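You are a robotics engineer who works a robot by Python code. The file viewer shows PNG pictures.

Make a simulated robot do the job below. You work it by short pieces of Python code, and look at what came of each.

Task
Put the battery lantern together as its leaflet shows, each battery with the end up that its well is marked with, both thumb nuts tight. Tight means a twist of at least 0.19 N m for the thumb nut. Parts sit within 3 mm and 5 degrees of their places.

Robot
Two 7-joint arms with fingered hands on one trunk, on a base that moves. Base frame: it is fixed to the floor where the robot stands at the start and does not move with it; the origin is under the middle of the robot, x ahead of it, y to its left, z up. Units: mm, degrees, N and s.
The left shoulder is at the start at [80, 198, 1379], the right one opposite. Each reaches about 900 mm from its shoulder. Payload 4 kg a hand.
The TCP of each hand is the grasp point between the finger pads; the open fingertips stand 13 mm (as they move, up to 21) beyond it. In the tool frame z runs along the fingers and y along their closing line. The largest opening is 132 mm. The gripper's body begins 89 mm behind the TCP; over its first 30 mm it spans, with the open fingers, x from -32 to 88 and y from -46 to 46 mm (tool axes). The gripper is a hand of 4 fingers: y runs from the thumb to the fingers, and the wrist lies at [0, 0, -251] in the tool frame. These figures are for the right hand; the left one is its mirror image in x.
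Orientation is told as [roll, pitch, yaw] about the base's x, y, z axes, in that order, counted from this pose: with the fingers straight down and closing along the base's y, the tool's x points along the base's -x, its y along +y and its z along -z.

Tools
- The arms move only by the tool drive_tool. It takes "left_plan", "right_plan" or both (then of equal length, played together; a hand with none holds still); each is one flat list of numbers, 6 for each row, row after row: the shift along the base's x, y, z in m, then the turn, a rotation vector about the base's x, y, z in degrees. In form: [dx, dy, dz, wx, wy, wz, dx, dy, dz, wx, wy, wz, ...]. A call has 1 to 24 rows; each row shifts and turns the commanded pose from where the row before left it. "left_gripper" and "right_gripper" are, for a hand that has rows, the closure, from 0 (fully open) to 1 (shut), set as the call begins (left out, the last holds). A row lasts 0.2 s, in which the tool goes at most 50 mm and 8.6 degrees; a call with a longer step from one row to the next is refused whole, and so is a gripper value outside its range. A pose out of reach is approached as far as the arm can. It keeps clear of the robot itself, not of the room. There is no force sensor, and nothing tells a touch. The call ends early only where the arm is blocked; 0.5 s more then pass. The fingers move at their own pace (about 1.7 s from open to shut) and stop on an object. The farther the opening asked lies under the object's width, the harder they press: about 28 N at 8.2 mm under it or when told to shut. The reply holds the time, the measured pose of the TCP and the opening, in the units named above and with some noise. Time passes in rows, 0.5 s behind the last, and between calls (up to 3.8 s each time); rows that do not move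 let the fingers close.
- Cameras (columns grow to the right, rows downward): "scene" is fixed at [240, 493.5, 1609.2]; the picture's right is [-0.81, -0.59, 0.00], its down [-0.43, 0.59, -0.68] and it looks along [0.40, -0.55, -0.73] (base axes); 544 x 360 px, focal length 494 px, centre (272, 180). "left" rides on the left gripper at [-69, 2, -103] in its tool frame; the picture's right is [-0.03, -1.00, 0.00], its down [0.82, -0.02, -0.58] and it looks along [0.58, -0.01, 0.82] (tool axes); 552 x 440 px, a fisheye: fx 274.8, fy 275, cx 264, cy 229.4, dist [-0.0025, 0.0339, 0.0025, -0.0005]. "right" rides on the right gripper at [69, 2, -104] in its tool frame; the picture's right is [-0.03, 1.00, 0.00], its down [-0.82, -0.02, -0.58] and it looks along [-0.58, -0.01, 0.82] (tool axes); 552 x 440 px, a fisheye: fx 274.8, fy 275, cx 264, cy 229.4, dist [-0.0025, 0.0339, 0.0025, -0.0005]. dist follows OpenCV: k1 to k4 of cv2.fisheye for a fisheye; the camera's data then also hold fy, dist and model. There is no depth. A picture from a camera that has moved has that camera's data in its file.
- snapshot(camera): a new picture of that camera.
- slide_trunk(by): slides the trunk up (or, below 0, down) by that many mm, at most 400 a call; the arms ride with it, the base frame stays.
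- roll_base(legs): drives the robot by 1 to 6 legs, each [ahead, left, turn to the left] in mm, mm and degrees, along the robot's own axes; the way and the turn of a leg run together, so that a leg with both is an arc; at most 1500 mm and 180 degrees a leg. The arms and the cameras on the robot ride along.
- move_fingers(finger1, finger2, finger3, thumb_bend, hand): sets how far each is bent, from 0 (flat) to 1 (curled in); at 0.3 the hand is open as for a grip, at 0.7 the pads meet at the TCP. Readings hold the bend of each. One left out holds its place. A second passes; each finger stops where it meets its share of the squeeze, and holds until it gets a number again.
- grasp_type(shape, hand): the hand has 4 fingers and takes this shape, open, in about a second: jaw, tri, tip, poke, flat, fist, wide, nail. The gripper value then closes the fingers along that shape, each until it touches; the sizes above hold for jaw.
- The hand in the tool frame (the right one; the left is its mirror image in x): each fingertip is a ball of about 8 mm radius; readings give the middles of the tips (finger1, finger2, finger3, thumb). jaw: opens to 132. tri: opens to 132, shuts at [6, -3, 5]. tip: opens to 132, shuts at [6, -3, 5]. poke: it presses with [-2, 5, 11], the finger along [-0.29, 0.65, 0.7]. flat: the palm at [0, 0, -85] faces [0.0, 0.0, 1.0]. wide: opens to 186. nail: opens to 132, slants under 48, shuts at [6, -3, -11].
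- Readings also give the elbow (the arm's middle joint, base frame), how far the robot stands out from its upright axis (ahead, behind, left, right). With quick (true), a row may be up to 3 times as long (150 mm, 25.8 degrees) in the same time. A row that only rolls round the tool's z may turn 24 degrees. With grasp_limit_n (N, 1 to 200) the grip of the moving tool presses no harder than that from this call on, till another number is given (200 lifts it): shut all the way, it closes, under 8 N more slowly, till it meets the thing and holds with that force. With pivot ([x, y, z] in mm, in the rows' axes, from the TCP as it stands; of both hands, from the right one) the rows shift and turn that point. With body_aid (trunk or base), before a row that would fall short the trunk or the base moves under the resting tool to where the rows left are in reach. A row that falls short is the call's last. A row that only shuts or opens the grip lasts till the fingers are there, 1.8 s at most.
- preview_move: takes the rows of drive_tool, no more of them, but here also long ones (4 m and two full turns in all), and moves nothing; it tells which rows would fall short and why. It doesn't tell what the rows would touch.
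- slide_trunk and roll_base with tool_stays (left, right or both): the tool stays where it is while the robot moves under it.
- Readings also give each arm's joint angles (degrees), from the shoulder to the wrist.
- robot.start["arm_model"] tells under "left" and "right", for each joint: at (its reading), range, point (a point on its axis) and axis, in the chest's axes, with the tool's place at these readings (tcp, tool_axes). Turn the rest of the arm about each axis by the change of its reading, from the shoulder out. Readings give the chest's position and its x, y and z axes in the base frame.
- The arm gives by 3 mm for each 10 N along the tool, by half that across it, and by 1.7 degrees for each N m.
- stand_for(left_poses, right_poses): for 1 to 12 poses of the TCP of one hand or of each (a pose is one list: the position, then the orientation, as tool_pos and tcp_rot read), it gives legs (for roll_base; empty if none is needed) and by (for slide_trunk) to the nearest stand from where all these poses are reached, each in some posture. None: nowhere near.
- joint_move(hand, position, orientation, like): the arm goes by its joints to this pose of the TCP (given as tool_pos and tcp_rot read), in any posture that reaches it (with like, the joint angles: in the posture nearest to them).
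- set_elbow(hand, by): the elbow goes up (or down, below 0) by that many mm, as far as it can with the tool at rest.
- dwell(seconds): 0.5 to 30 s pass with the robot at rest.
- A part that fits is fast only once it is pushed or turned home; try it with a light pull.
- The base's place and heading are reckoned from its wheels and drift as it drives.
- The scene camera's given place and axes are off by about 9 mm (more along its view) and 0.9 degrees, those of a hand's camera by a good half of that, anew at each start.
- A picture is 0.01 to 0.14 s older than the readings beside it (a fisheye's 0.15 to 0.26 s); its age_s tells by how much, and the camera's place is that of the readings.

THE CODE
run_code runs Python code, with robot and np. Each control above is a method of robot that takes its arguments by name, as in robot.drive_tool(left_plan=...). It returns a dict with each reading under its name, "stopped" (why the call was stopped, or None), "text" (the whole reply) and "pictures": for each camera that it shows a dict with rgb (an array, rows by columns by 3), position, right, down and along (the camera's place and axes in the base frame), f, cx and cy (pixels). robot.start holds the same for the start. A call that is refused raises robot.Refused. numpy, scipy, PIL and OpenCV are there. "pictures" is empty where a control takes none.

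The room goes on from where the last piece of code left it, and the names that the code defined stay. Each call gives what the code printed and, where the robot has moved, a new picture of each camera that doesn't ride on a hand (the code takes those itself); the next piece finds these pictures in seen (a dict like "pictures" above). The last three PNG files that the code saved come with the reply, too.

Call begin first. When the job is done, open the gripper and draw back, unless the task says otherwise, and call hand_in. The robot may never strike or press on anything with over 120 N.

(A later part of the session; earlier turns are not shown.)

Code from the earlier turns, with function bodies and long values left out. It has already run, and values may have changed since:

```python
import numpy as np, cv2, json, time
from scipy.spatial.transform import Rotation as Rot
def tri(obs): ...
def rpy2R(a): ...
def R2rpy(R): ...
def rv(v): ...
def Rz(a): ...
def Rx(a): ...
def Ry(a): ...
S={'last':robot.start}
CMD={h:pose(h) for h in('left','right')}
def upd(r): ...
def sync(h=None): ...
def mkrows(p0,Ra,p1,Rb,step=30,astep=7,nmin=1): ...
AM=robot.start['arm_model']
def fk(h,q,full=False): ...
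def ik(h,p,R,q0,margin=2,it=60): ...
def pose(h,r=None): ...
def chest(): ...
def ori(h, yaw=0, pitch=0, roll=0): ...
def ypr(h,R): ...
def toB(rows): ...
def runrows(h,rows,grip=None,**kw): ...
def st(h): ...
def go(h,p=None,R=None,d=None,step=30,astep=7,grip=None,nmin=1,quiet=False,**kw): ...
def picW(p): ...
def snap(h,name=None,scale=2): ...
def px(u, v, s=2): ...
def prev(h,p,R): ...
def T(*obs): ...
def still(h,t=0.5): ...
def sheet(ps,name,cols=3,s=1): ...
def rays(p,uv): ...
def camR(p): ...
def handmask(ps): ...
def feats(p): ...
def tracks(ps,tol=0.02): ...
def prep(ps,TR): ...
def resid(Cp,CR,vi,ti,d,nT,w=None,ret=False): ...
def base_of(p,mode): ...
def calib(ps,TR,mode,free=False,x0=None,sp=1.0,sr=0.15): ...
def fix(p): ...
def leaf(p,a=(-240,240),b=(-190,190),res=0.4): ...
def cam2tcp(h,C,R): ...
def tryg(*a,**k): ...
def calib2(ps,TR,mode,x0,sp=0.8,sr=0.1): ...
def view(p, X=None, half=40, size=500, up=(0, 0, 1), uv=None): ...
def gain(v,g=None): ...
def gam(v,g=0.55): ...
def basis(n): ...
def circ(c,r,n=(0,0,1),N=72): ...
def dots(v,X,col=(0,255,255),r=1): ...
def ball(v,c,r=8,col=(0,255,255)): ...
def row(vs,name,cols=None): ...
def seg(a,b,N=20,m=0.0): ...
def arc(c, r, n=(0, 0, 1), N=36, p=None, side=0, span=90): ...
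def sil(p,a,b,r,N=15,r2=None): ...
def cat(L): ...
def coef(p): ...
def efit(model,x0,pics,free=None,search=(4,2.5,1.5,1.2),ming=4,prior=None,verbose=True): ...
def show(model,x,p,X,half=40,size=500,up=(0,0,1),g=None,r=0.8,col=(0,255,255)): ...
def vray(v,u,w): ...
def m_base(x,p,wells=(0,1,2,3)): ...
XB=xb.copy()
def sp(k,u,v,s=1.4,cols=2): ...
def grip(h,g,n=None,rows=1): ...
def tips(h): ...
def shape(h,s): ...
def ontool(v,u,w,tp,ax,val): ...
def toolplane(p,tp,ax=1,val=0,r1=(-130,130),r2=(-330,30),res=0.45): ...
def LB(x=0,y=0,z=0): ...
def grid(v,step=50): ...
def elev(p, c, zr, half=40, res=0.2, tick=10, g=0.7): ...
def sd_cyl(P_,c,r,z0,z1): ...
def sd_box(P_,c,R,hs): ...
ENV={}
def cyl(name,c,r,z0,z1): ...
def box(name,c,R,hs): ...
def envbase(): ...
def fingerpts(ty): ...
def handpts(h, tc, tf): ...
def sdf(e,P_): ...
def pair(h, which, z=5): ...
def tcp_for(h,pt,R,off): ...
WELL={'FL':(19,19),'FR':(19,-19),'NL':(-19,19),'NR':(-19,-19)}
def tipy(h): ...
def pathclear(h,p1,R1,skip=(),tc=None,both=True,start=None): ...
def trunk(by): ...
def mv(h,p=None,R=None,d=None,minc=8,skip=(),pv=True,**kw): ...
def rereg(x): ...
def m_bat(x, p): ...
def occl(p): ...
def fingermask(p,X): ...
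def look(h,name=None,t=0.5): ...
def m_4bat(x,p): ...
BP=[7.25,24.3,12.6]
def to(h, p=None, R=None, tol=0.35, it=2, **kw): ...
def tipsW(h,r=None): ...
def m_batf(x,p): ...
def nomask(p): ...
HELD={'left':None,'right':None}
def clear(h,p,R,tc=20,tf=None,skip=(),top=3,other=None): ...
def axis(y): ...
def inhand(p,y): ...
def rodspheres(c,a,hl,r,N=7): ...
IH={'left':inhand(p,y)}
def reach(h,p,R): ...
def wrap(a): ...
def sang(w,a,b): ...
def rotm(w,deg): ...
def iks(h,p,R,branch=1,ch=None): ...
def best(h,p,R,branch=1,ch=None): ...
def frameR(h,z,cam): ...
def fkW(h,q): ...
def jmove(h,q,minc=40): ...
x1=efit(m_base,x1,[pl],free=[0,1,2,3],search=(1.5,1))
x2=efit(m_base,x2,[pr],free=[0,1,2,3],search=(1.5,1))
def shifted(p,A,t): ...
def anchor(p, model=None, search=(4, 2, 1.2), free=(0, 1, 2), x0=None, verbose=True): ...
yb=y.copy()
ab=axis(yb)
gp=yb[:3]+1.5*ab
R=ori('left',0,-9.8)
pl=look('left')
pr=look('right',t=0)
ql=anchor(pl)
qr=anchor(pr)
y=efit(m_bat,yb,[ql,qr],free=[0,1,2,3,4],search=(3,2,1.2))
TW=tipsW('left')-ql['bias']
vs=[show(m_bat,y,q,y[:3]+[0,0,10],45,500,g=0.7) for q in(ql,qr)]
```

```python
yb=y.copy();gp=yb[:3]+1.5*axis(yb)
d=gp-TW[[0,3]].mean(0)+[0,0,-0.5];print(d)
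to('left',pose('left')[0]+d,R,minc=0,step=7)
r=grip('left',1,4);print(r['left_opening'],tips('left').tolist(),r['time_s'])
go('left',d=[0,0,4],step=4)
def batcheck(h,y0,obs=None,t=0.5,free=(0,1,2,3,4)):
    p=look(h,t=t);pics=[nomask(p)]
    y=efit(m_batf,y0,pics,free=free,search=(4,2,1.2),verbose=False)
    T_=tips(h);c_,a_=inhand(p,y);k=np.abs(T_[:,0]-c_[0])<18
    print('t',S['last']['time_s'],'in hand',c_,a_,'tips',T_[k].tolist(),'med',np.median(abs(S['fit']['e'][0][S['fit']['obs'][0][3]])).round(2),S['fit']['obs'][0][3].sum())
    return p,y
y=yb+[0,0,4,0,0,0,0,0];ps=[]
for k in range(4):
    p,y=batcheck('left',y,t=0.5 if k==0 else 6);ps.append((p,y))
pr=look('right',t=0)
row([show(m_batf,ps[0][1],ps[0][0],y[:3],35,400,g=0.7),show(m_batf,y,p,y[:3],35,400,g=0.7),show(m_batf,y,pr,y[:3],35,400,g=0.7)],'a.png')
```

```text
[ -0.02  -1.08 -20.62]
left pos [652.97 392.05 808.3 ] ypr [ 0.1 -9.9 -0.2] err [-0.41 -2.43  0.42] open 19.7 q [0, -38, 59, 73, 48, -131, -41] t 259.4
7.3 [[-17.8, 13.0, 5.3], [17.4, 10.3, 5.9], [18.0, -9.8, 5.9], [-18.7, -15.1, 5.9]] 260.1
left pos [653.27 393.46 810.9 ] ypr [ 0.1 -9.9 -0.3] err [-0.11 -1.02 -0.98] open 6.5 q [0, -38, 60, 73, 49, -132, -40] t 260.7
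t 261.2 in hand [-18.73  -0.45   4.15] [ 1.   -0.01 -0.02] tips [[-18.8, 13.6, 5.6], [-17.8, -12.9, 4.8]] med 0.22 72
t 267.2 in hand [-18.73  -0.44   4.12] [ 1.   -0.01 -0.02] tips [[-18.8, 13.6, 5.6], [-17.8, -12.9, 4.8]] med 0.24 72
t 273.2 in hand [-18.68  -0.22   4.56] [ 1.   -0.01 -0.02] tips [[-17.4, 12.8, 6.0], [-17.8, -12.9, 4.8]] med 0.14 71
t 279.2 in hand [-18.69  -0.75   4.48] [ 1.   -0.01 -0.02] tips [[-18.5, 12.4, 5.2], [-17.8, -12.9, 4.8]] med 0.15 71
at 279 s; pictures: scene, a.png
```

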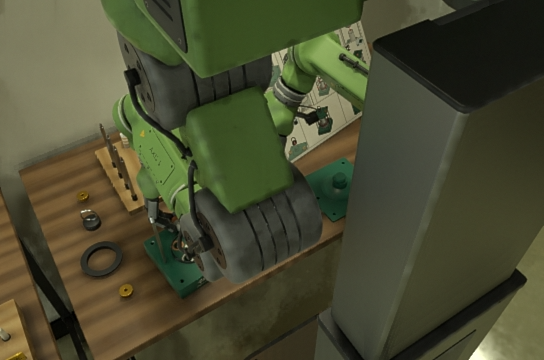

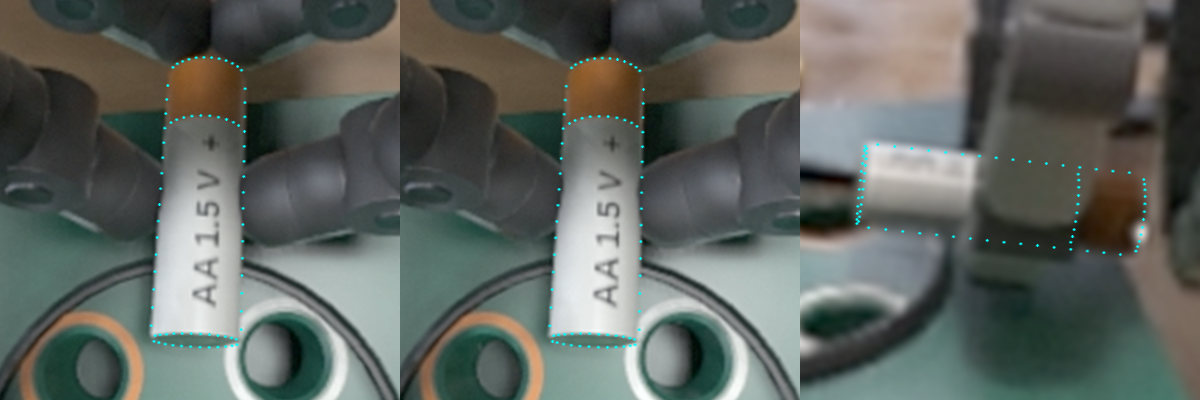

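```python
IH['left']=inhand(p,y);HELD['left']=rodspheres(*IH['left'],25,7.3)
def armpts(h,q):
    _,_,pts,axs=fk(h,q,True);c_,CR=chest();P_=pts@CR.T+c_
    out=[[*(P_[3]*(1-t)+P_[4]*t),60] for t in(0,.5)]+[[*(P_[4]*(1-t)+P_[5]*t),58] for t in np.linspace(0,1,7)]+[[*(P_[2]*(1-t)+P_[3]*t),65] for t in(0,.5)]
    return np.array(out)
def armclear(h,q,oth=None):
    A=armpts(h,q);out=[(round(float((sdf(e,A[:,:3])-A[:,3]).min()),1),k,'arm') for k,e in ENV.items()]
    h2='left' if h=='right' else 'right'
    q2=S['last'][h2+'_joint angles'] if oth is None else oth
    B=armpts(h2,q2);p2,R2=fkW(h2,q2);Pm,_=handpts(h2,*tipy(h2));B=np.vstack([B,np.c_[Pm[:,:3]@R2.T+p2,Pm[:,3]]])
    out.append((round(float((np.linalg.norm(A[:,None,:3]-B[None,:,:3],axis=2)-A[:,None,3]-B[None,:,3]).min()),1),h2,'arm'))
    return min(out)
def armrange(h,p,R,oth=None):
    R=np.array(R,float)
    if R.shape!=(3,3): R=ori(h,*np.atleast_1d(R))
    q,m=iks(h,p,R,-1);q=q[m>0];m=m[m>0]
    if not len(q): return None
    i=m.argmax();s=q[:,1:4].sum(1)
    return dict(m=round(m[i],1),q=q[i].round().astype(int).tolist(),c=armclear(h,q[i],oth),worst=armclear(h,q[s.argmax()],oth))
RL=ori('left',-90,90);RR=ori('right',-90,0)
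for c_ in([682,270,880],[690,250,920],[690,270,940]):
    tl=tcp_for('left',c_,RL,IH['left'][0]);tr=tcp_for('right',np.array(c_)+[0,0,19],RR,pair('right','cam'))
    a=armrange('left',tl,RL);b=armrange('right',tr,RR,a['q'])
    print(c_,a,b,clear('left',tl,RL,13,7),clear('right',tr,RR,22,other=(tl,RL,13,7),skip=['held2']))
```

```text
[682, 270, 880] {'m': np.float64(13.3), 'q': [25, -7, 9, 73, 146, -151, -133], 'c': (-34.0, 'tieL', 'arm'), 'worst': (-34.0, 'tieL', 'arm')} {'m': np.float64(25.7), 'q': [-41, -23, 68, 63, 53, -138, 94], 'c': (142.8, 'leaflet', 'arm'), 'worst': (142.8, 'leaflet', 'arm')} [(14.8, 'base', 'camera'), (35.2, 'tieR', 'camfing'), (44.4, 'slv0', 'body')] [(0.7, 'left:farfing', 'camfing'), (56.1, 'leaflet', 'farfing'), (64.8, 'tieR', 'camfing')]
[690, 250, 920] {'m': np.float64(16.1), 'q': [21, -9, 9, 83, 144, -143, -130], 'c': (-36.7, 'tieL', 'arm'), 'worst': (-36.7, 'tieL', 'arm')} {'m': np.float64(17.3), 'q': [-38, -27, 78, 62, 59, -147, 97], 'c': (159.5, 'left', 'arm'), 'worst': (149.0, 'left', 'arm')} [(43.9, 'slv0', 'body'), (48.8, 'tieR', 'camfing'), (52.5, 'rod0', 'wrist')] [(0.7, 'left:farfing', 'camfing'), (48.9, 'leaflet', 'farfing'), (93.7, 'tieR', 'camfing')]
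[690, 270, 940] {'m': np.float64(12.2), 'q': [24, -7, 7, 88, 152, -151, -120], 'c': (-25.9, 'tieL', 'arm'), 'worst': (-25.9, 'tieL', 'arm')} {'m': np.float64(12.7), 'q': [-41, -24, 79, 58, 63, -151, 104], 'c': (152.7, 'left', 'arm'), 'worst': (145.4, 'left', 'arm')} [(42.8, 'tieR', 'camfing'), (49.1, 'slv0', 'body'), (59.4, 'rod0', 'body')] [(0.7, 'left:farfing', 'camfing'), (67.7, 'leaflet', 'farfing'), (84.2, 'tieR', 'camfing')]
at 279 s; pictures: none, as the robot has not moved
```

```python
res=[];t0=time.time()
import itertools
for x_,y_,z_,yaw,pit in itertools.product((680,720,760),(230,280,330,380),(900,950,1000),(-110,-90,-70,-50),(45,60,75)):
    c_=np.array([x_,y_,z_],float);RL=ori('left',yaw,pit);u=-RL[:,0];zl=RL[:,2]   # camera side up
    u=-u if u[2]<0 else u
    tl=tcp_for('left',c_,RL,pair('left','cam'));ml=best('left',tl,RL,-1)
    if ml[0]<8: continue
    break
print(RL[:,0],RL[:,2])
```

```text
[-0.24 -0.66  0.71] [-0.24 -0.66 -0.71]
at 279 s; pictures: none, as the robot has not moved
```

```python
res=[];t0=time.time()
for x_,y_,z_,yaw,pit in itertools.product((680,720,760),(230,280,330,380),(880,930,980),(-130,-110,-90,-70,-50),(45,60,75,90)):
    c_=np.array([x_,y_,z_],float);Rdn=ori('left',yaw,pit);u=Rdn[:,0];zl=Rdn[:,2];Rup=ori('left',yaw+180,-pit)
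    tl=tcp_for('left',c_,Rup,pair('left','cam'));ml=best('left',tl,Rup,-1)
    if ml[0]<8: continue
    tl2=tcp_for('left',c_,Rdn,pair('left','far'));ml2=best('left',tl2,Rdn,-1)
    RR=frameR('right',-u,-zl);tr=tcp_for('right',c_+u*19,RR,pair('right','cam'));mr=best('right',tr,RR,-1)
    if min(mr[0],ml2[0])<8: continue
    a=armrange('left',tl,Rup,mr[1])
    if a['worst'][0]<10: continue
    b=armrange('right',tr,RR,a['q'])
    cc=min(clear('left',tl,Rup,13,7,skip=['held'],top=1)[0],clear('left',tl2,Rdn,7,13,skip=['held'],top=1)[0],clear('right',tr,RR,22,top=1)[0],a['worst'],b['worst'])
    res.append((cc,(x_,y_,z_,yaw,pit),ml,ml2[1][6],mr))
res.sort(key=lambda a:-min(a[0][0],30)-a[1][4]*0.3+a[1][2]*0.05)
for a in res[:14]: print(a)
print(len(res),time.time()-t0)
```

```text
((32.0, 'tieL', 'arm'), (760, 380, 980, -70, 75), (17.0, [39, -4, 12, 91, 134, -143, 61]), -119, (25.0, [-37, 7, 69, 34, 64, -133, 70]))
((29.9, 'slv0', 'camera'), (680, 230, 980, -110, 75), (9.0, [11, -27, 83, 21, 133, -155, 44]), -136, (17.4, [-30, -41, 77, 88, 69, -147, 114]))
((21.9, 'rod0', 'camfing'), (720, 380, 930, -70, 90), (11.0, [44, -7, 13, 71, 146, -149, 48]), -132, (25.0, [-48, 5, 66, 35, 50, -135, 78]))
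((30.6, 'tieL', 'arm'), (720, 330, 930, -70, 60), (8.6, [32, -11, 3, 112, 114, -136, 57]), -123, (32.7, [-26, -10, 57, 63, 79, -131, 64]))
((24.8, 'rod0', 'camfing'), (720, 380, 930, -70, 75), (14.2, [43, -5, 4, 93, 135, -148, 56]), -124, (29.2, [-40, -3, 66, 45, 60, -128, 70]))
((29.1, 'rod0', 'camfing'), (720, 380, 930, -70, 60), (13.5, [40, -6, 4, 106, 125, -150, 64]), -116, (32.9, [-32, -7, 62, 51, 71, -121, 60]))
((54.8, 'slv0', 'camera'), (680, 230, 980, -110, 60), (10.5, [8, -33, 83, 42, 122, -154, 51]), -129, (29.2, [-20, -34, 48, 114, 74, -135, 102]))
((42.2, 'tieL', 'arm'), (680, 230, 980, -90, 60), (17.0, [13, -5, -4, 122, 125, -147, 75]), -105, (24.3, [-15, -40, 71, 89, 84, -140, 82]))
((46.6, 'slv0', 'camera'), (720, 230, 980, -110, 60), (14.0, [7, -22, 81, 31, 118, -149, 46]), -134, (31.3, [-17, -35, 60, 99, 71, -130, 95]))
((33.1, 'leaflet', 'farfing'), (720, 230, 980, -90, 60), (20.1, [11, -8, 15, 105, 120, -142, 70]), -110, (22.8, [-13, -30, 68, 82, 86, -141, 81]))
((50.8, 'tieL', 'arm'), (720, 330, 980, -70, 60), (16.7, [32, -5, -4, 123, 123, -145, 73]), -107, (25.1, [-26, -13, 70, 57, 84, -137, 70]))
((31.3, 'leaflet', 'body'), (760, 280, 980, -50, 60), (9.0, [16, -20, 3, 129, 83, -98, 61]), -119, (18.5, [-19, 3, 77, 22, 87, -144, 45]))
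((39.8, 'tieL', 'arm'), (760, 330, 980, -70, 60), (11.0, [28, -10, 16, 106, 116, -137, 67]), -113, (27.7, [-24, -3, 65, 50, 83, -136, 66]))
((39.8, 'tieL', 'arm'), (760, 380, 980, -70, 60), (14.2, [35, -3, 12, 103, 127, -150, 74]), -106, (25.0, [-30, 2, 68, 39, 75, -126, 62]))
162 8.600861310958862
at 279 s; pictures: none, as the robot has not moved
```

```python
_mv=mv
def mv(h,p=None,R=None,d=None,amin=5,**kw):
    p0,Ra=CMD[h];p1=p0.copy() if p is None else np.array(p,float)
    if d is not None: p1=p1+d
    Rb=Ra if R is None else np.array(R,float)
    if Rb.shape!=(3,3): Rb=ori(h,*np.atleast_1d(Rb))
    w=Rot.from_matrix(Rb@Ra.T).as_rotvec(degrees=True);n=int(max(1,np.linalg.norm(p1-p0)/40,np.linalg.norm(w)/15))
    q0=np.array(S['last'][h+'_joint angles'])
    for s in np.linspace(0,1,n+1)[1:]:
        q,m=iks(h,p0+(p1-p0)*s,rv(w*s)@Ra,-1);q=q[m>-3]
        if not len(q): continue
        q0=q[np.abs(wrap(q-q0))[:,1:6].sum(1).argmin()];c=armclear(h,q0)
        if c[0]<amin: raise RuntimeError('arm clearance %s at %.2f'%(c,s))
    r=_mv(h,p1,Rb,**kw)
    c=armclear(h,S['last'][h+'_joint angles'])
    if c[0]<25: print('  arm clearance now',c)
    return r
HO=dict(c=np.array([700,250,970.]),yaw=-95,pit=65)
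def ho_frames(which):
    Rdn=ori('left',HO['yaw'],HO['pit']);u=Rdn[:,0];zl=Rdn[:,2]
    RL=Rdn if which=='far' else ori('left',HO['yaw']+180,-HO['pit'])
    return RL,frameR('right',-u,-zl),u
RL,RR,u=ho_frames('cam')
mv('right',[660,130,990],[0,0]);grip('right',0.78)
mv('right',[690,120,1020],[-95,0])
tr=tcp_for('right',HO['c']+u*19,RR,pair('right','cam'))
mv('right',tr+u*70,RR)
mv('left',d=[0,0,30],minc=-1,step=15)
mv('left',[700,380,965],[0,0],step=25)
mv('left',[720,350,975],[HO['yaw']+180,0],step=25)
p,y=batcheck('left',np.r_[pose('left')[0]+pose('left')[1]@IH['left'][0],HO['yaw']+180,0,BP],t=0)
```

```text
right pos [660.82 131.74 989.1 ] ypr [-0.2  0.1 -0. ] err [ 0.82  1.74 -0.9 ] open 132.0 q [-26, -53, 93, 75, 67, -156, 4] t 282.0
Traceback (most recent call last):
  File "code59", line 26, in <module>
    mv('right',[690,120,1020],[-95,0])
    ~~^^^^^^^^^^^^^^^^^^^^^^^^^^^^^^^^
  File "code59", line 15, in mv
    r=_mv(h,p1,Rb,**kw)
  File "code37", line 12, in mv
    if not t.startswith('every row'): raise RuntimeError('preview: '+t.split('\n')[0])
                                      ^^^^^^^^^^^^^^^^^^^^^^^^^^^^^^^^^^^^^^^^^^^^^^^^
RuntimeError: preview: right hand would fall short: row 9, 11 (row 9: joint 3, 6 at its end (1 is at the shoulder); short by 5.0 mm and 8.0 degrees; the last pose is in reach with the trunk moved by 50.0 mm; with body_aid the robot looks for a place from which the rows are in reach)
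at 285 s; pictures: scene
```

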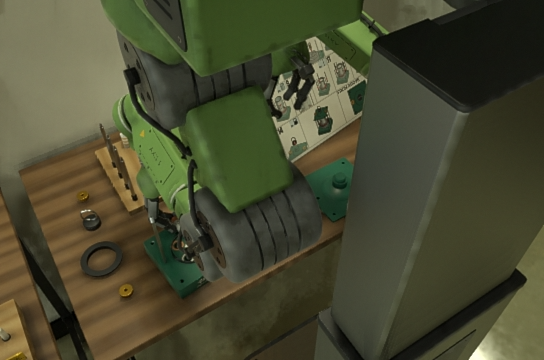

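```python
mv('left',d=[0,0,20],minc=-1,step=10)
trunk(45)
mv('right',[690,130,1020],[-95,0])
tr=tcp_for('right',HO['c']+u*19,RR,pair('right','cam'))
mv('right',tr+u*60+[0,-40,0],RR)
mv('left',[700,380,965],[0,0],step=25)
mv('left',[720,350,975],[HO['yaw']+180,0],step=25)
def yfrom(h):
    t,R=pose(h);a=R@IH[h][1];return np.r_[t+R@IH[h][0],np.degrees(np.arctan2(a[1],a[0])),np.degrees(np.arcsin(np.clip(a[2],-1,1))),BP]
p,y=batcheck('left',yfrom('left'),t=0)
```

```text
left pos [653.88 392.2  830.4 ] ypr [ 0.1 -9.8 -0.2] err [ 0.5  -2.28 -1.48] open 6.0 q [0, -40, 64, 73, 51, -136, -37] t 285.3
chest [ 319.13  199.16 1386.2 ]
right pos [ 690.3   128.57 1021.2 ] ypr [-95.2   0.1  -0.2] err [ 0.3  -1.43  1.2 ] open 28.8 q [-23, -47, 96, 66, 64, -153, 93] t 289.7
right pos [ 694.72  157.37 1039.2 ] ypr [-94.9 -25.1  -0.1] err [-0.76 -1.01  0.68] open 28.8 q [-9, -50, 89, 79, 80, -140, 79] t 290.9
left pos [700.86 380.84 965.6 ] ypr [-0.1  0.2  0.1] err [0.86 0.84 0.6 ] open 6.2 q [-3, -48, 84, 73, 54, -140, -32] t 292.3
left pos [721.36 350.05 974.9 ] ypr [84.7 -0.1  0.2] err [ 1.36  0.05 -0.1 ] open 6.2 q [-8, -48, 96, 58, 51, -136, 54] t 295.4
t 295.4 in hand [-18.65  -0.84   4.87] [ 1.   -0.01 -0.02] tips [[-17.9, 12.1, 6.6], [-18.6, -14.0, 5.5]] med 0.17 72
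at 295 s; pictures: scene
```

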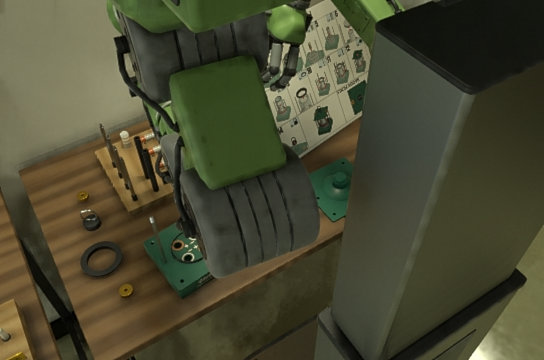

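```python
IH['left']=inhand(p,y)
mv('left',tcp_for('left',HO['c'],RL,IH['left'][0]),RL,step=20)
mv('right',tr+u*35,RR,skip=['held2'])
p,y=batcheck('left',yfrom('left'));IH['left']=inhand(p,y)
pr=look('right',t=0)
y2=efit(m_batf,y,[nomask(pr)],free=[0,1,2],search=(8,5,2,1.2))
print(y[:5],y2[:3]-y[:3],'R tips',tips('right').tolist())
vs=[show(m_batf,y,p,y[:3],55,500,g=0.7),show(m_batf,y2,pr,y[:3]+u*20,55,500,g=0.7)]
for v in vs:
    for c_ in tipsW('right'): ball(v,c_,8,(255,0,255))
row(vs,'a.png')
```

```text
STOPPED: stopped in row 6 (left hand): the arm was blocked (arm near the robot's body); the commanded pose is now the measured one
!! ["stopped in row 6 (left hand): the arm was blocked (arm near the robot's body); the commanded pose is now the measured one"]
left pos [712.25 310.64 966.8 ] ypr [ 85.  -27.6   0.1] err [0. 0. 0.] open 6.8 q [5, -49, 95, 54, 75, -130, 43] t 297.4
Traceback (most recent call last):
  File "code61", line 3, in <module>
    mv('left',tcp_for('left',HO['c'],RL,IH['left'][0]),RL,step=20)
    ~~^^^^^^^^^^^^^^^^^^^^^^^^^^^^^^^^^^^^^^^^^^^^^^^^^^^^^^^^^^^^
  File "code59", line 15, in mv
    r=_mv(h,p1,Rb,**kw)
  File "code37", line 13, in mv
    return go(h,p1,Rb,**kw)
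  File "code8", line 47, in go
    if S['short']: raise RuntimeError('move fell short')
                   ^^^^^^^^^^^^^^^^^^^^^^^^^^^^^^^^^^^^^
RuntimeError: move fell short
at 297 s; pictures: scene
```

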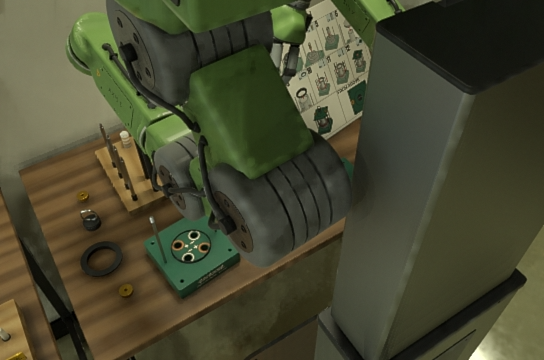

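```python
def family(h,p,R,n=8):
    q,m=iks(h,p,R,-1);ok=m>-40;rg=np.array(AM[h]['range']);ok&=np.minimum(q-rg[:,0],rg[:,1]-q).min(1)>0;q=q[ok];q=q[np.argsort(q[:,2])]
    for k in np.unique(np.linspace(0,len(q)-1,n).astype(int)):
        print(q[k].round().astype(int),'elbow z',armpts(h,q[k])[0,2].round(),'col',round(168*np.sin(np.radians(-q[k,1]))*np.sin(np.radians(q[k,0]))),armclear(h,q[k]))
p,y=batcheck('left',yfrom('left'),t=0)
print(S['last']['left_elbow']);family('left',*pose('left'));print();family('left',tcp_for('left',HO['c'],RL,IH['left'][0]),RL)
```

```text
t 297.4 in hand [-18.44  -1.43   4.9 ] [ 1.   -0.01 -0.03] tips [[-18.1, 11.9, 5.4], [-18.8, -14.3, 6.2]] med 0.2 70
[534.9, 219.6, 1170.1]
[   5  -27   55   88  102 -161   75] elbow z 1090.0 col 7 (111.2, 'tieL', 'arm')
[   5  -31   61   83   97 -155   69] elbow z 1101.0 col 8 (118.2, 'tieL', 'arm')
[   5  -34   67   79   92 -151   64] elbow z 1111.0 col 8 (125.2, 'tieL', 'arm')
[   5  -37   73   74   88 -146   59] elbow z 1121.0 col 9 (132.3, 'tieL', 'arm')
[   5  -40   78   70   85 -143   55] elbow z 1132.0 col 10 (139.4, 'tieL', 'arm')
[   5  -43   83   66   82 -139   52] elbow z 1142.0 col 10 (146.6, 'tieL', 'arm')
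[   5  -46   88   62   79 -136   48] elbow z 1153.0 col 11 (153.7, 'tieL', 'arm')
[   5  -48   92   57   77 -133   45] elbow z 1164.0 col 11 (160.8, 'tieL', 'arm')

[  16   -3    3  101  130 -150   64] elbow z 1036.0 col 2 (30.3, 'tieL', 'arm')
[  16  -12   21   91  127 -148   61] elbow z 1046.0 col 9 (36.3, 'tieL', 'arm')
[  16  -21   41   77  123 -145   54] elbow z 1068.0 col 17 (48.3, 'tieL', 'arm')
[  16  -28   55   65  119 -141   47] elbow z 1089.0 col 22 (59.4, 'tieL', 'arm')
[  16  -33   67   54  115 -138   41] elbow z 1110.0 col 25 (69.0, 'tieL', 'arm')
[  16  -37   77   43  112 -134   35] elbow z 1131.0 col 27 (78.7, 'tieL', 'arm')
[  16  -39   86   33  108 -131   29] elbow z 1152.0 col 29 (88.2, 'tieL', 'arm')
[  16  -40   94   22  105 -128   23] elbow z 1172.0 col 30 (95.4, 'tieL', 'arm')
at 297 s; pictures: none, as the robot has not moved
```

```python
def elbow(h,z):
    by=z-S['last'][h+'_elbow'][2];keep=CMD[h]
    upd(robot.set_elbow(hand=h,by=float(by)));sync(h);print('elbow',S['last'][h+'_elbow'][2],S['last'][h+'_joint angles'],armclear(h,S['last'][h+'_joint angles']))
elbow('left',1105)
tl=tcp_for('left',HO['c'],RL,IH['left'][0])
mv('left',(tl+CMD['left'][0])/2,[85,-46],step=20)
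elbow('left',1070)
mv('left',tl,RL,step=20)
mv('right',tr+u*35,RR,skip=['held2'])
p,y=batcheck('left',yfrom('left'));IH['left']=inhand(p,y)
pr=look('right',t=0)
y2=efit(m_batf,y,[nomask(pr)],free=[0,1,2],search=(8,5,2,1.2))
print(y[:5],y2[:3]-y[:3],'R tips',tips('right').tolist())
vs=[show(m_batf,y,p,y[:3],55,500,g=0.7),show(m_batf,y2,pr,y[:3]+u*20,55,500,g=0.7)]
for v in vs:
    for c_ in tipsW('right'): ball(v,c_,8,(255,0,255))
row(vs,'a.png')
```

```text
elbow 1171.3 [5.2, -49.0, 95.3, 54.1, 75.5, -130.8, 43.2] (164.9, 'tieL', 'arm')
STOPPED: stopped in row 2 (left hand): the arm was blocked (arm near the robot's body); the commanded pose is now the measured one
!! ["stopped in row 2 (left hand): the arm was blocked (arm near the robot's body); the commanded pose is now the measured one"]
left pos [713.88 311.94 965.9 ] ypr [ 85.  -27.6   0. ] err [0. 0. 0.] open 6.2 q [5, -49, 95, 53, 75, -130, 43] t 299.6
Traceback (most recent call last):
  File "code63", line 7, in <module>
    mv('left',(tl+CMD['left'][0])/2,[85,-46],step=20)
    ~~^^^^^^^^^^^^^^^^^^^^^^^^^^^^^^^^^^^^^^^^^^^^^^^
  File "code59", line 15, in mv
    r=_mv(h,p1,Rb,**kw)
  File "code37", line 13, in mv
    return go(h,p1,Rb,**kw)
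  File "code8", line 47, in go
    if S['short']: raise RuntimeError('move fell short')
                   ^^^^^^^^^^^^^^^^^^^^^^^^^^^^^^^^^^^^^
RuntimeError: move fell short
at 300 s; pictures: scene
```

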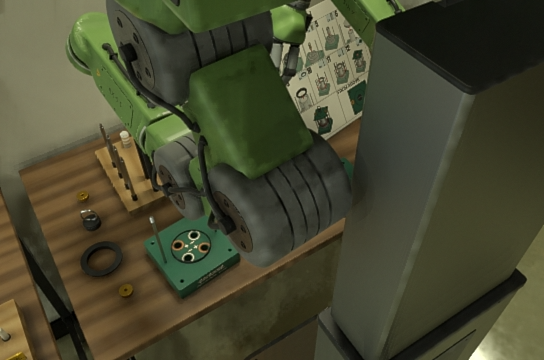

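```python
mv('left',[730,325,965],[85,-12],step=20)
r=upd(robot.set_elbow(hand='left',by=-50.));sync('left')
print([l for l in r['text'].split('\n') if not l.startswith(('right_','chest'))])
```

```text
left pos [730.54 324.42 965.2 ] ypr [ 84.9 -11.9  -0. ] err [ 0.54 -0.58  0.2 ] open 6.2 q [-3, -45, 95, 54, 60, -131, 49] t 300.7
['time_s: 301.5', 'left_tool_pos: [799.5, 31.2, 965.3]', 'left_tcp_rot: [0.1, -12.0, -116.9]', 'left_opening: 6.2', 'left_shape: jaw', 'left_bend: [0.68, 0.71, 0.71, 0.67]', 'left_fingertips: [[-18.1, 11.9, 5.4], [17.9, 5.8, 5.1], [18.2, -6.0, 5.4], [-18.8, -14.3, 6.2]]', 'left_joint angles: [-3.6, -45.5, 95.3, 54.3, 60.2, -131.2, 49.3]', 'left_elbow: [544.2, 209.2, 1171.7]', 'trunk travel left (down, up): [-780.0, 60.0]', 'robot x, y, heading: [369.8, 67.3, -21.9]', 'stands out: [478.0, 275.0, 275.0, 280.0]']
at 302 s; pictures: scene
```

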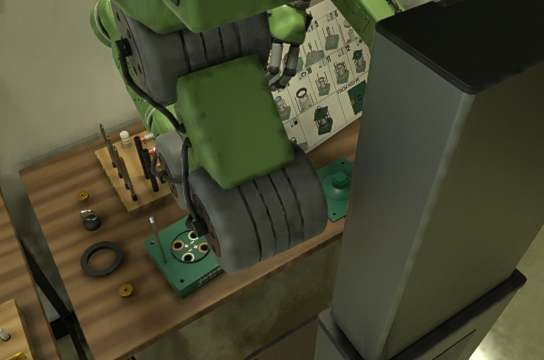

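```python
def posture(h,j3,minc=10):
    p,R=pose(h);q,m=iks(h,p,R,-1);rg=np.array(AM[h]['range']);q=q[np.minimum(q-rg[:,0],rg[:,1]-q).min(1)>3]
    qq=q[np.abs(q[:,2]-j3).argmin()];print('to',qq.round(),armclear(h,qq))
    if armclear(h,qq)[0]<10: raise RuntimeError('arm')
    r=upd(robot.joint_move(hand=h,position=S['last'][h+'_tool_pos'],orientation=S['last'][h+'_tcp_rot'],like=[float(x) for x in qq]));sync(h);st(h)
posture('left',55)
p,y=batcheck('left',yfrom('left'),t=0)
mv('left',[715,310,966],[85,-28],step=20)
```

```text
to [  -4.  -27.   61.   84.   84. -160.   76.] (128.1, 'tieR', 'arm')
left pos [730.2  324.72 964.7 ] ypr [ 84.9 -12.    0.1] err [0. 0. 0.] open 5.6 q [-3, -45, 95, 54, 60, -131, 49] t 302.6
t 302.6 in hand [-18.6   -1.22   4.8 ] [ 1.   -0.01 -0.02] tips [[-18.5, 13.1, 6.3], [-18.4, -12.3, 4.6]] med 0.16 73
left pos [714.59 309.1  967.5 ] ypr [ 84.8 -28.   -0.1] err [-0.41 -0.9   1.5 ] open 5.6 q [5, -49, 96, 52, 75, -130, 42] t 303.8
at 304 s; pictures: scene
```

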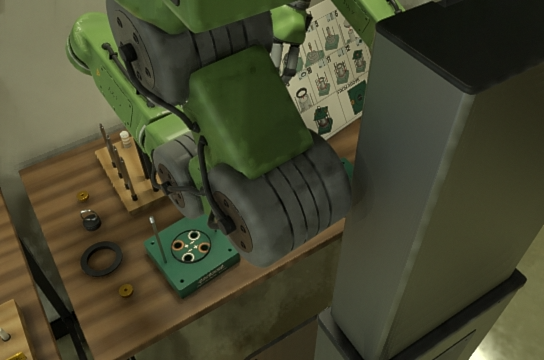

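```python
mv('left',[715,315,915],[85,-8],step=20)
r=upd(robot.set_elbow(hand='left',by=-40.));sync('left');st('left');print(r['left_elbow'],r['text'].split('\n')[-1])
```

```text
left pos [715.91 314.15 915.6 ] ypr [84.8 -7.9  0. ] err [ 0.91 -0.85  0.6 ] open 5.6 q [-8, -46, 88, 57, 49, -121, 46] t 304.8
left pos [716.24 314.93 915.8 ] ypr [84.8 -8.  -0. ] err [0. 0. 0.] open 5.6 q [-8, -46, 88, 57, 49, -121, 46] t 305.5
[531.1, 212.1, 1150.3] chest axes: [[0.9288, -0.3705, -0.001], [0.3705, 0.9288, 0.0], [0.0009, -0.0004, 1.0]]
at 306 s; pictures: scene
```

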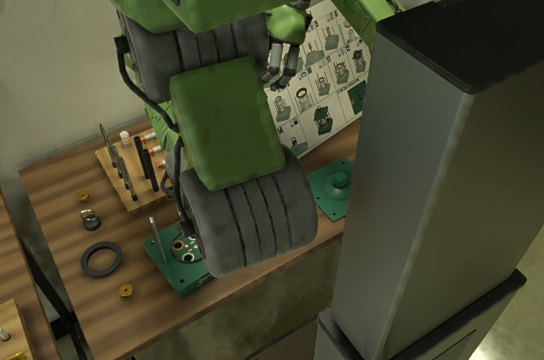

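```python
HO=dict(c=np.array([680,165,960.]),yaw=-90,pit=63)
RL,RR,u=ho_frames('cam')
tl=tcp_for('left',HO['c'],RL,IH['left'][0]);tr=tcp_for('right',HO['c']+u*19,RR,pair('right','cam'))
print(best('left',tl,RL,-1),best('right',tr,RR,-1),best('right',tr+u*60,RR,-1));family('left',tl,RL,3)
mv('right',tr+u*70+[0,-20,0],RR)
mv('left',[700,280,955],[90,-15],step=20)
mv('left',tl,RL,step=20)
mv('right',tr+u*35,RR,skip=['held2'])
p,y=batcheck('left',yfrom('left'));IH['left']=inhand(p,y)
pr=look('right',t=0)
y2=efit(m_batf,y,[nomask(pr)],free=[0,1,2],search=(8,5,2,1.2))
print(y[:5],y2[:3]-y[:3],'R tips',tips('right').tolist())
vs=[show(m_batf,y,p,y[:3],55,500,g=0.7),show(m_batf,y2,pr,y[:3]+u*20,55,500,g=0.7)]
for v in vs:
    for c_ in tipsW('right'): ball(v,c_,8,(255,0,255))
row(vs,'a.png')
```

```text
(24.6, [1, -10, -1, 112, 103, -118, 50]) (23.2, [-4, -42, 65, 91, 83, -141, 70]) (9.4, [1, -49, 82, 86, 96, -155, 78])
[   1    1  -23  124  103 -118   50] elbow z 1034.0 col 0 (50.5, 'tieL', 'arm')
[   1  -39   54   76   99 -112   37] elbow z 1087.0 col 1 (67.9, 'tieL', 'arm')
[   1  -55   91   41   95 -103   21] elbow z 1161.0 col 2 (88.1, 'tieL', 'arm')
right pos [ 681.02   86.08 1037.5 ] ypr [-89.8 -27.    0.3] err [ 1.02 -0.21  1.92] open 28.8 q [6, -55, 92, 78, 95, -154, 72] t 306.5
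left pos [700.18 279.97 955.8 ] ypr [ 90.2 -15.   -0.4] err [ 0.18 -0.03  0.8 ] open 5.6 q [-10, -55, 96, 61, 56, -122, 54] t 307.6
left pos [679.03 178.02 946.1 ] ypr [ 91.1 -63.    0.8] err [-1.81  0.21  0.51] open 5.6 q [0, -51, 80, 54, 96, -105, 26] t 309.3
right pos [ 680.54  120.14 1004.6 ] ypr [-89.8 -26.5   0.1] err [ 0.54 -2.04  0.2 ] open 28.8 q [-1, -50, 81, 83, 86, -144, 69] t 310.2
t 310.7 in hand [-18.46  -0.72   5.23] [ 1.   -0.01 -0.03] tips [[-18.5, 13.1, 6.3], [-18.4, -12.3, 4.6]] med 0.17 73
fit [678.69 164.89 955.11  92.16 -61.22   7.25  24.3   12.6 ] | sd [0.05 0.17 0.69] | med [0.13] n [63]
[678.33 164.58 958.18  92.16 -61.22] [ 0.36  0.31 -3.06] R tips [[17.9, 23.0, 5.3], [-18.6, 22.4, 5.0], [-17.9, -22.5, 5.1], [18.3, -23.0, 4.9]]
at 311 s; pictures: scene, a.png
```

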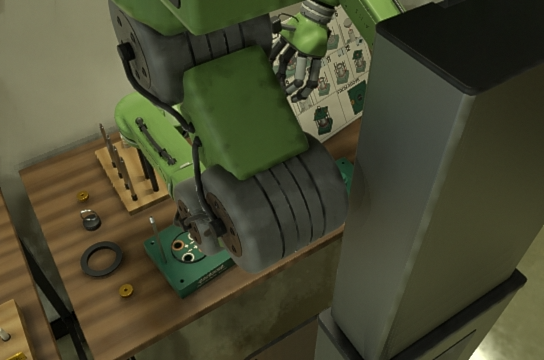

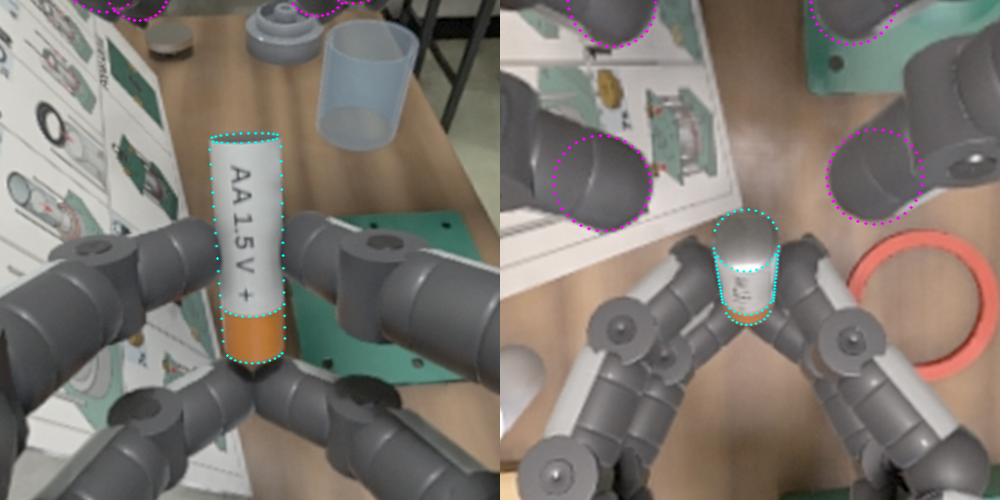

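```python
def ho_measure(y,sg,showit=False):
    # sg=+1: plus end is the top
    pr=look('right')
    pri={k:(y[k],1.2) for k in range(3)}
    y2=efit(m_batf,y,[nomask(pr)],free=[0,1,2],search=(5,3,1.5,1.2),prior=pri,verbose=False)
    t,R=pr['tcp'];g=y2[:3]+sg*axis(y2)*19;e=R.T@(g-t)-pair('right','cam',5)
    print('grip point minus pinch (tool axes)',e,'axis',R.T@axis(y2),'shift',y2[:3]-y[:3],'n',S['fit']['obs'][0][3].sum())
    return pr,y2,R@e
uu=-axis(y);RR2=frameR('right',-uu,-pose('left')[1][:,2])
g=(y[:3]*0.4+y2[:3]*0.6)+uu*19
CMD['right']=pose('right');mv('right',tcp_for('right',g,RR2,pair('right','cam')),RR2,skip=['held2'],minc=0,step=12)
pr,y2,e=ho_measure(y,-1)
p=look('left',t=0)
vs=[show(m_batf,y,p,y[:3]+uu*15,45,500,g=0.7),show(m_batf,y2,pr,y[:3]+uu*15,45,500,g=0.7)]
for v in vs:
    for c_ in tipsW('right'): ball(v,c_,8,(255,0,255))
row(vs,'a.png')
```

```text
clearance (1.2, 'left:camfing', 'camfing', np.float64(1.0))
right pos [677.66 137.3  970.  ] ypr [-90.  -28.9  -0.9] err [-1.37 -0.15  1.29] open 28.8 q [-2, -46, 72, 83, 81, -136, 63] t 311.8
grip point minus pinch (tool axes) [-1.22 -0.12  1.69] axis [-0. -0.  1.] shift [-1.31 -0.04 -2.48] n 68
at 312 s; pictures: scene, a.png
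```

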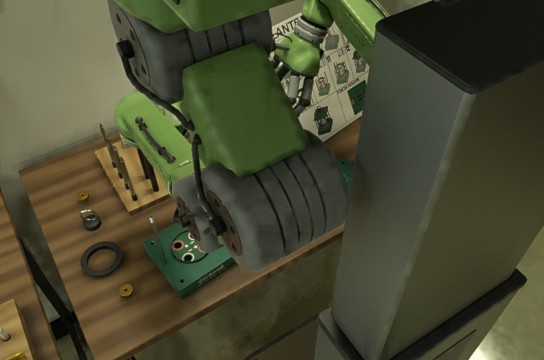

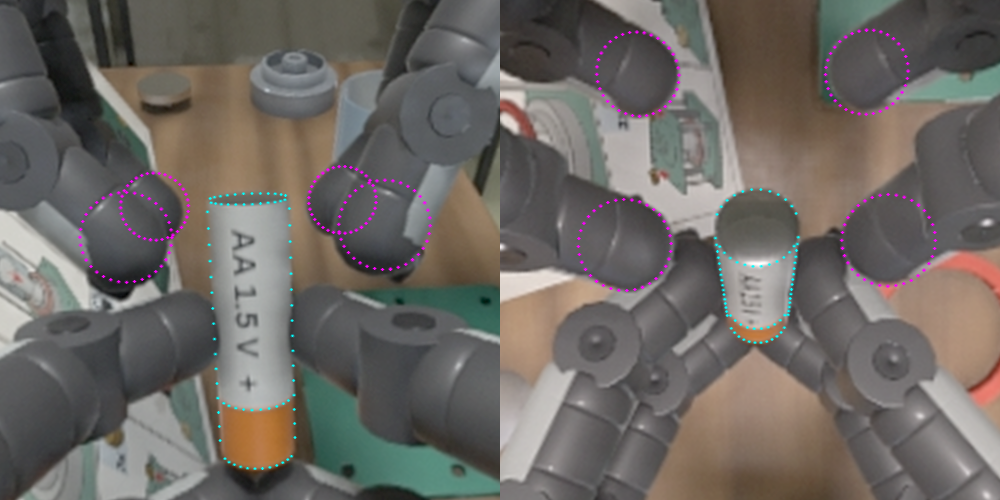

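```python
r=grip('right',1,4);print(r['right_opening'],tips('right').tolist())
p=look('left',t=0)
r=grip('left',0.75);HELD['left']=None
p2=look('left',t=0)
yy=efit(m_bat,y,[p2],free=[0,1,2,3,4],search=(4,2,1.2),prior={k:(y[k],1.0) for k in range(3)})
pr,y3=batcheck('right',yy,t=0,free=(0,1,2))
row([show(None,y,p,y[:3]+uu*10,45,400,g=0.7),show(m_bat,yy,p2,y[:3]+uu*10,45,400,g=0.7),show(m_batf,y3,pr,y[:3]+uu*10,45,400,g=0.7)],'a.png')
```

```text
4.9 [[17.6, 12.9, 5.4], [-17.6, 6.8, 5.5], [-18.2, -6.5, 5.5], [18.2, -12.4, 6.2]]
fit [677.98 164.24 957.23  91.19 -60.96   7.25  24.3   12.6 ] | sd [0.07 0.32 0.42 0.54 0.78] | med [0.13] n [52]
t 315.0 in hand [15.79 -0.44 28.05] [0. 0. 1.] tips [[17.6, 12.9, 5.4], [18.2, -12.4, 6.2]] med 0.27 64
at 315 s; pictures: scene, a.png
```

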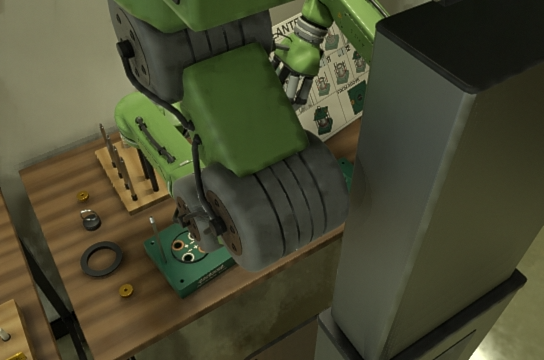

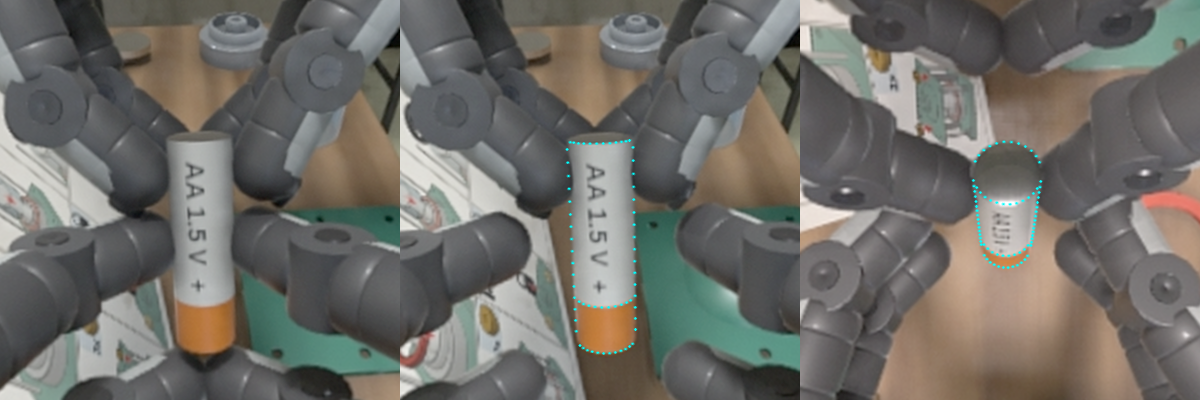

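```python
IH['right']=(np.array([17.7,-0.4,24.3]),np.array([0,0,1.]));HELD['right']=rodspheres(*IH['right'],25,7.3);del IH['left']
zl=pose('left')[1][:,2]
mv('left',CMD['left'][0]-zl*25+[0,0,-5],skip=['held2'],minc=0,step=15)
mv('left',[705,300,950],[90,-15],step=30)
def colm(h,p,R):
    q,m=iks(h,p,R,-1);rg=np.array(AM[h]['range']);mm=np.minimum(q-rg[:,0],rg[:,1]-q).min(1);q=q[mm>0]
    if not len(q): return -99,99,None
    col=168*np.sin(np.radians(-q[:,1]))*np.sin(np.radians(q[:,0]))*(q[:,1]<0)
    return round(mm.max(),1),round(col.max(),1),q[np.argmin(abs(q[:,2]-70))]
def obs_search(h,target,others,azs,n=6,dist=(190,220,250),els=(25,35,45,55),minc=25):
    res=[]
    for az,el,D,off in itertools.product(azs,els,dist,(0,12,24)):
        # az: heading of the view; off: target this many degrees under the camera axis
        dv=Rz(az)@Ry(el)@np.array([1.,0,0]);R=ori(h,az,54.7-(el-off));p=cam2tcp(h,target-dv*D,R)
        m,col,q=colm(h,p,R)
        if m<6 or col>10: continue
        c=min(clear(h,p,R,74,other=o,top=1)[0] for o in others)
        if c[0]<minc: continue
        a=armclear(h,q)
        if a[0]<minc: continue
        res.append((D+el*2,p.round().tolist(),[az,round(54.7-(el-off))],D,el,m,col,c,a))
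    res.sort(key=lambda a:a[0])
    for a in res[:n]: print(a[1:])
    return res
WY={'FL':-30,'FR':30,'NL':-150,'NR':150}
oth=[]
for k in WELL:
    R=ori('right',WY[k]+XB[3]);t=tcp_for('right',LB(*WELL[k],30),R,pair('right','cam'));oth.append((t,R,13,7));print(k,best('right',t,R,-1),best('right',t+[0,0,170],R,-1))
res=obs_search('left',LB(0,0,10),oth,(-160,-145,-130,-115,-100))
```

```text
clearance (9.1, 'right:camfing', 'camfing', np.float64(0.5))
left pos [678.92 198.76 951.5 ] ypr [ 91.1 -63.    0.8] err [-1.84 -1.32 -0.44] open 32.3 q [5, -53, 85, 48, 97, -109, 24] t 316.0
left pos [704.8  300.45 950.1 ] ypr [ 90.3 -15.1  -0.2] err [-0.2   0.45  0.1 ] open 32.3 q [-5, -51, 89, 65, 60, -126, 54] t 317.9
FL (26.3, [-61, 0, 57, 30, 33, -104, 27]) (21.0, [-61, -3, 74, 39, 56, -142, 50])
FR (34.2, [-60, -4, 52, 42, 35, -110, -32]) (17.5, [-60, -7, 74, 45, 59, -147, -8])
NL (18.4, [-69, -13, 72, 26, 31, -101, 154]) (1.9, [-69, -10, 69, 57, 68, -157, -170])
NR (34.6, [-68, -5, 35, 68, 42, -121, -137]) (12.7, [-68, -18, 79, 53, 63, -151, -116])
at 318 s; pictures: scene
```

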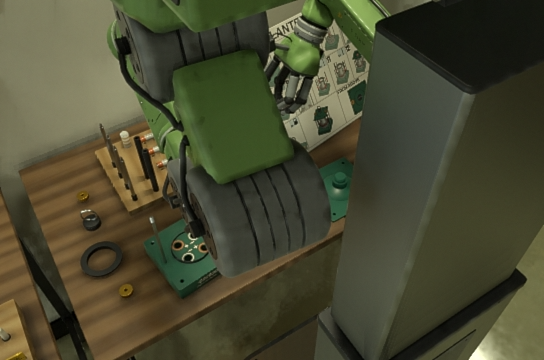

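```python
res=obs_search('left',LB(0,0,10),oth,(-160,-145,-130,-115,-100),dist=(220,250,280,310,340),els=(20,30,40),minc=15,n=10)
for D in(220,280):
  for az in(-145,-130,-115):
    el=30;off=12;dv=Rz(az)@Ry(el)@np.array([1.,0,0]);R=ori('left',az,54.7-(el-off));p=cam2tcp('left',LB(0,0,10)-dv*D,R);m,col,q=colm('left',p,R)
    print(D,az,p,m,col,q,min(clear('left',p,R,74,other=o,top=1)[0] for o in oth),None if q is None else armclear('left',q))
```

```text
([709.0, 536.0, 868.0], [-130, 35], 310, 20, np.float64(6.4), np.float64(-0.0), (29.3, 'rod0', 'farfing'), (152.5, 'tieL', 'arm'))
([755.0, 452.0, 947.0], [-160, 15], 340, 40, np.float64(8.7), np.float64(9.9), (32.3, 'slv0', 'camfing'), (153.6, 'tieL', 'arm'))
220 -145 [657.7  440.22 875.21] 4.3 17.7 [  18.52  -19.4    85.67   11.29   70.85 -148.13  167.7 ] (8.4, 'right:farfing', 'farfing') (121.1, 'tieL', 'arm')
220 -130 [643.16 457.24 875.21] 2.0 33.7 [  27.03  -26.17   89.8    13.93   72.29 -145.05  171.91] (22.6, 'right:farfing', 'farfing') (120.7, 'tieL', 'arm')
220 -115 [624.71 469.92 875.21] 3.3 54.1 [  35.66  -32.38   77.63   40.31   90.39 -160.65 -165.56] (17.6, 'right:farfing', 'farfing') (103.0, 'tieL', 'arm')
280 -145 [700.27 470.03 905.21] 1.0 4.4 [  20.38   -4.27   80.25    3.57   74.68 -153.89  170.96] (4.7, 'rod0', 'camfing') (154.6, 'tieL', 'arm')
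280 -130 [676.56 497.05 905.21] -99 99 None (27.3, 'rod0', 'camfing') None
280 -115 [646.67 517.01 905.21] -99 99 None (48.6, 'right:body', 'farfing') None
at 318 s; pictures: none, as the robot has not moved
```

```python
def colmargin(q): return np.interp(-q[...,1],[10,25,35,42,46,66],[90,28,20,15,5,2])-q[...,0]
_mv2=mv
def mv(h,p=None,R=None,d=None,colmin=-1,**kw):
    p0,Ra=CMD[h];p1=p0.copy() if p is None else np.array(p,float)
    if d is not None: p1=p1+d
    Rb=Ra if R is None else np.array(R,float)
    if Rb.shape!=(3,3): Rb=ori(h,*np.atleast_1d(Rb))
    w=Rot.from_matrix(Rb@Ra.T).as_rotvec(degrees=True);n=int(max(1,np.linalg.norm(p1-p0)/30,np.linalg.norm(w)/10));rg=np.array(AM[h]['range'])
    for s in np.linspace(0,1,n+1)[1:]:
        q,m=iks(h,p0+(p1-p0)*s,rv(w*s)@Ra,-1);q=q[np.minimum(q-rg[:,0],rg[:,1]-q).min(1)>0]
        if len(q) and colmargin(q).min()<colmin: raise RuntimeError('column %s at %.2f'%(q[colmargin(q).argmin()].round(),s))
    return _mv2(h,p1,Rb,**kw)
mv('left',[800,380,990],[20,0]);mv('left',[820,520,990],[-50,0]);mv('left',[770,610,930],[-100,10])
grip('left',0)
mv('right',[680,200,1005],[-60,0],step=25)
pr,y3=batcheck('right',yfrom('right'),t=0,free=(0,1,2))
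def wellpose(k,zb,yaw=None):
    R=ori('right',(WY[k] if yaw is None else yaw)+XB[3]);c_,a_=IH['right']
    return tcp_for('right',LB(*WELL[k],zb),R,c_+a_*np.sign(a_[2])*25),R
t,R=wellpose('FR',165);mv('right',t+[40,-30,0],R,step=25)
t,R=wellpose('FR',100);mv('right',t,R,step=20)
t,R=wellpose('FR',12);to('right',t,R,step=20,it=1,minc=2)
pr=look('right');pl=look('left',t=0);qr=anchor(pr);ql=anchor(pl)
row([gam(view(qr,LB(*WELL['FR'],15),50,600),0.7),gam(view(ql,LB(*WELL['FR'],25),60,600),0.7)],'a.png')
```

```text
left pos [797.78 382.23 988.9 ] ypr [20.2  0.2 -0.3] err [-2.22  2.23 -1.1 ] open 32.3 q [-2, -20, 77, 56, 61, -149, -6] t 320.6
left pos [818.55 520.65 989.9 ] ypr [-49.9  -0.3  -0.2] err [-1.45  0.65 -0.1 ] open 32.3 q [16, -6, 63, 56, 61, -150, -94] t 323.7
left pos [768.69 610.56 928.1 ] ypr [-100.    10.1   -0.1] err [-1.31  0.56 -1.9 ] open 32.3 q [34, 3, 41, 62, 70, -151, -158] t 325.9
right pos [ 679.53  199.65 1004.6 ] ypr [-60.2  -0.3   0.2] err [-0.47 -0.35 -0.4 ] open 5.0 q [-34, -38, 87, 64, 60, -147, 64] t 329.8
t 329.8 in hand [16.35 -0.44 26.66] [0. 0. 1.] tips [[17.6, 12.9, 5.4], [18.2, -12.7, 4.6]] med 0.3 68
right pos [ 659.21  358.14 1010.1 ] ypr [37.  -0.4 -0. ] err [-1.65  0.27 -0.7 ] open 5.0 q [-53, -6, 67, 51, 61, -149, -11] t 333.1
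right pos [618.78 388.93 945.9 ] ypr [36.7 -0.4  0.1] err [-2.07  1.06  0.1 ] open 5.0 q [-60, -4, 55, 55, 50, -135, -16] t 335.3
  arm clearance now (19.0, 'left', 'arm')
right pos [624.15 387.09 857.9 ] ypr [36.8 -0.1 -0.1] err [ 3.29 -0.78  0.1 ] open 5.3 q [-59, 0, 40, 54, 38, -116, -28] t 336.8
right bias [-0.15 -0.26 -1.6 ] yaw 0.0 n 210 med 0.36
left bias [ 0.81 -0.53 -1.1 ] yaw 0.0 n 265 med 0.37
at 337 s; pictures: scene, a.png
```

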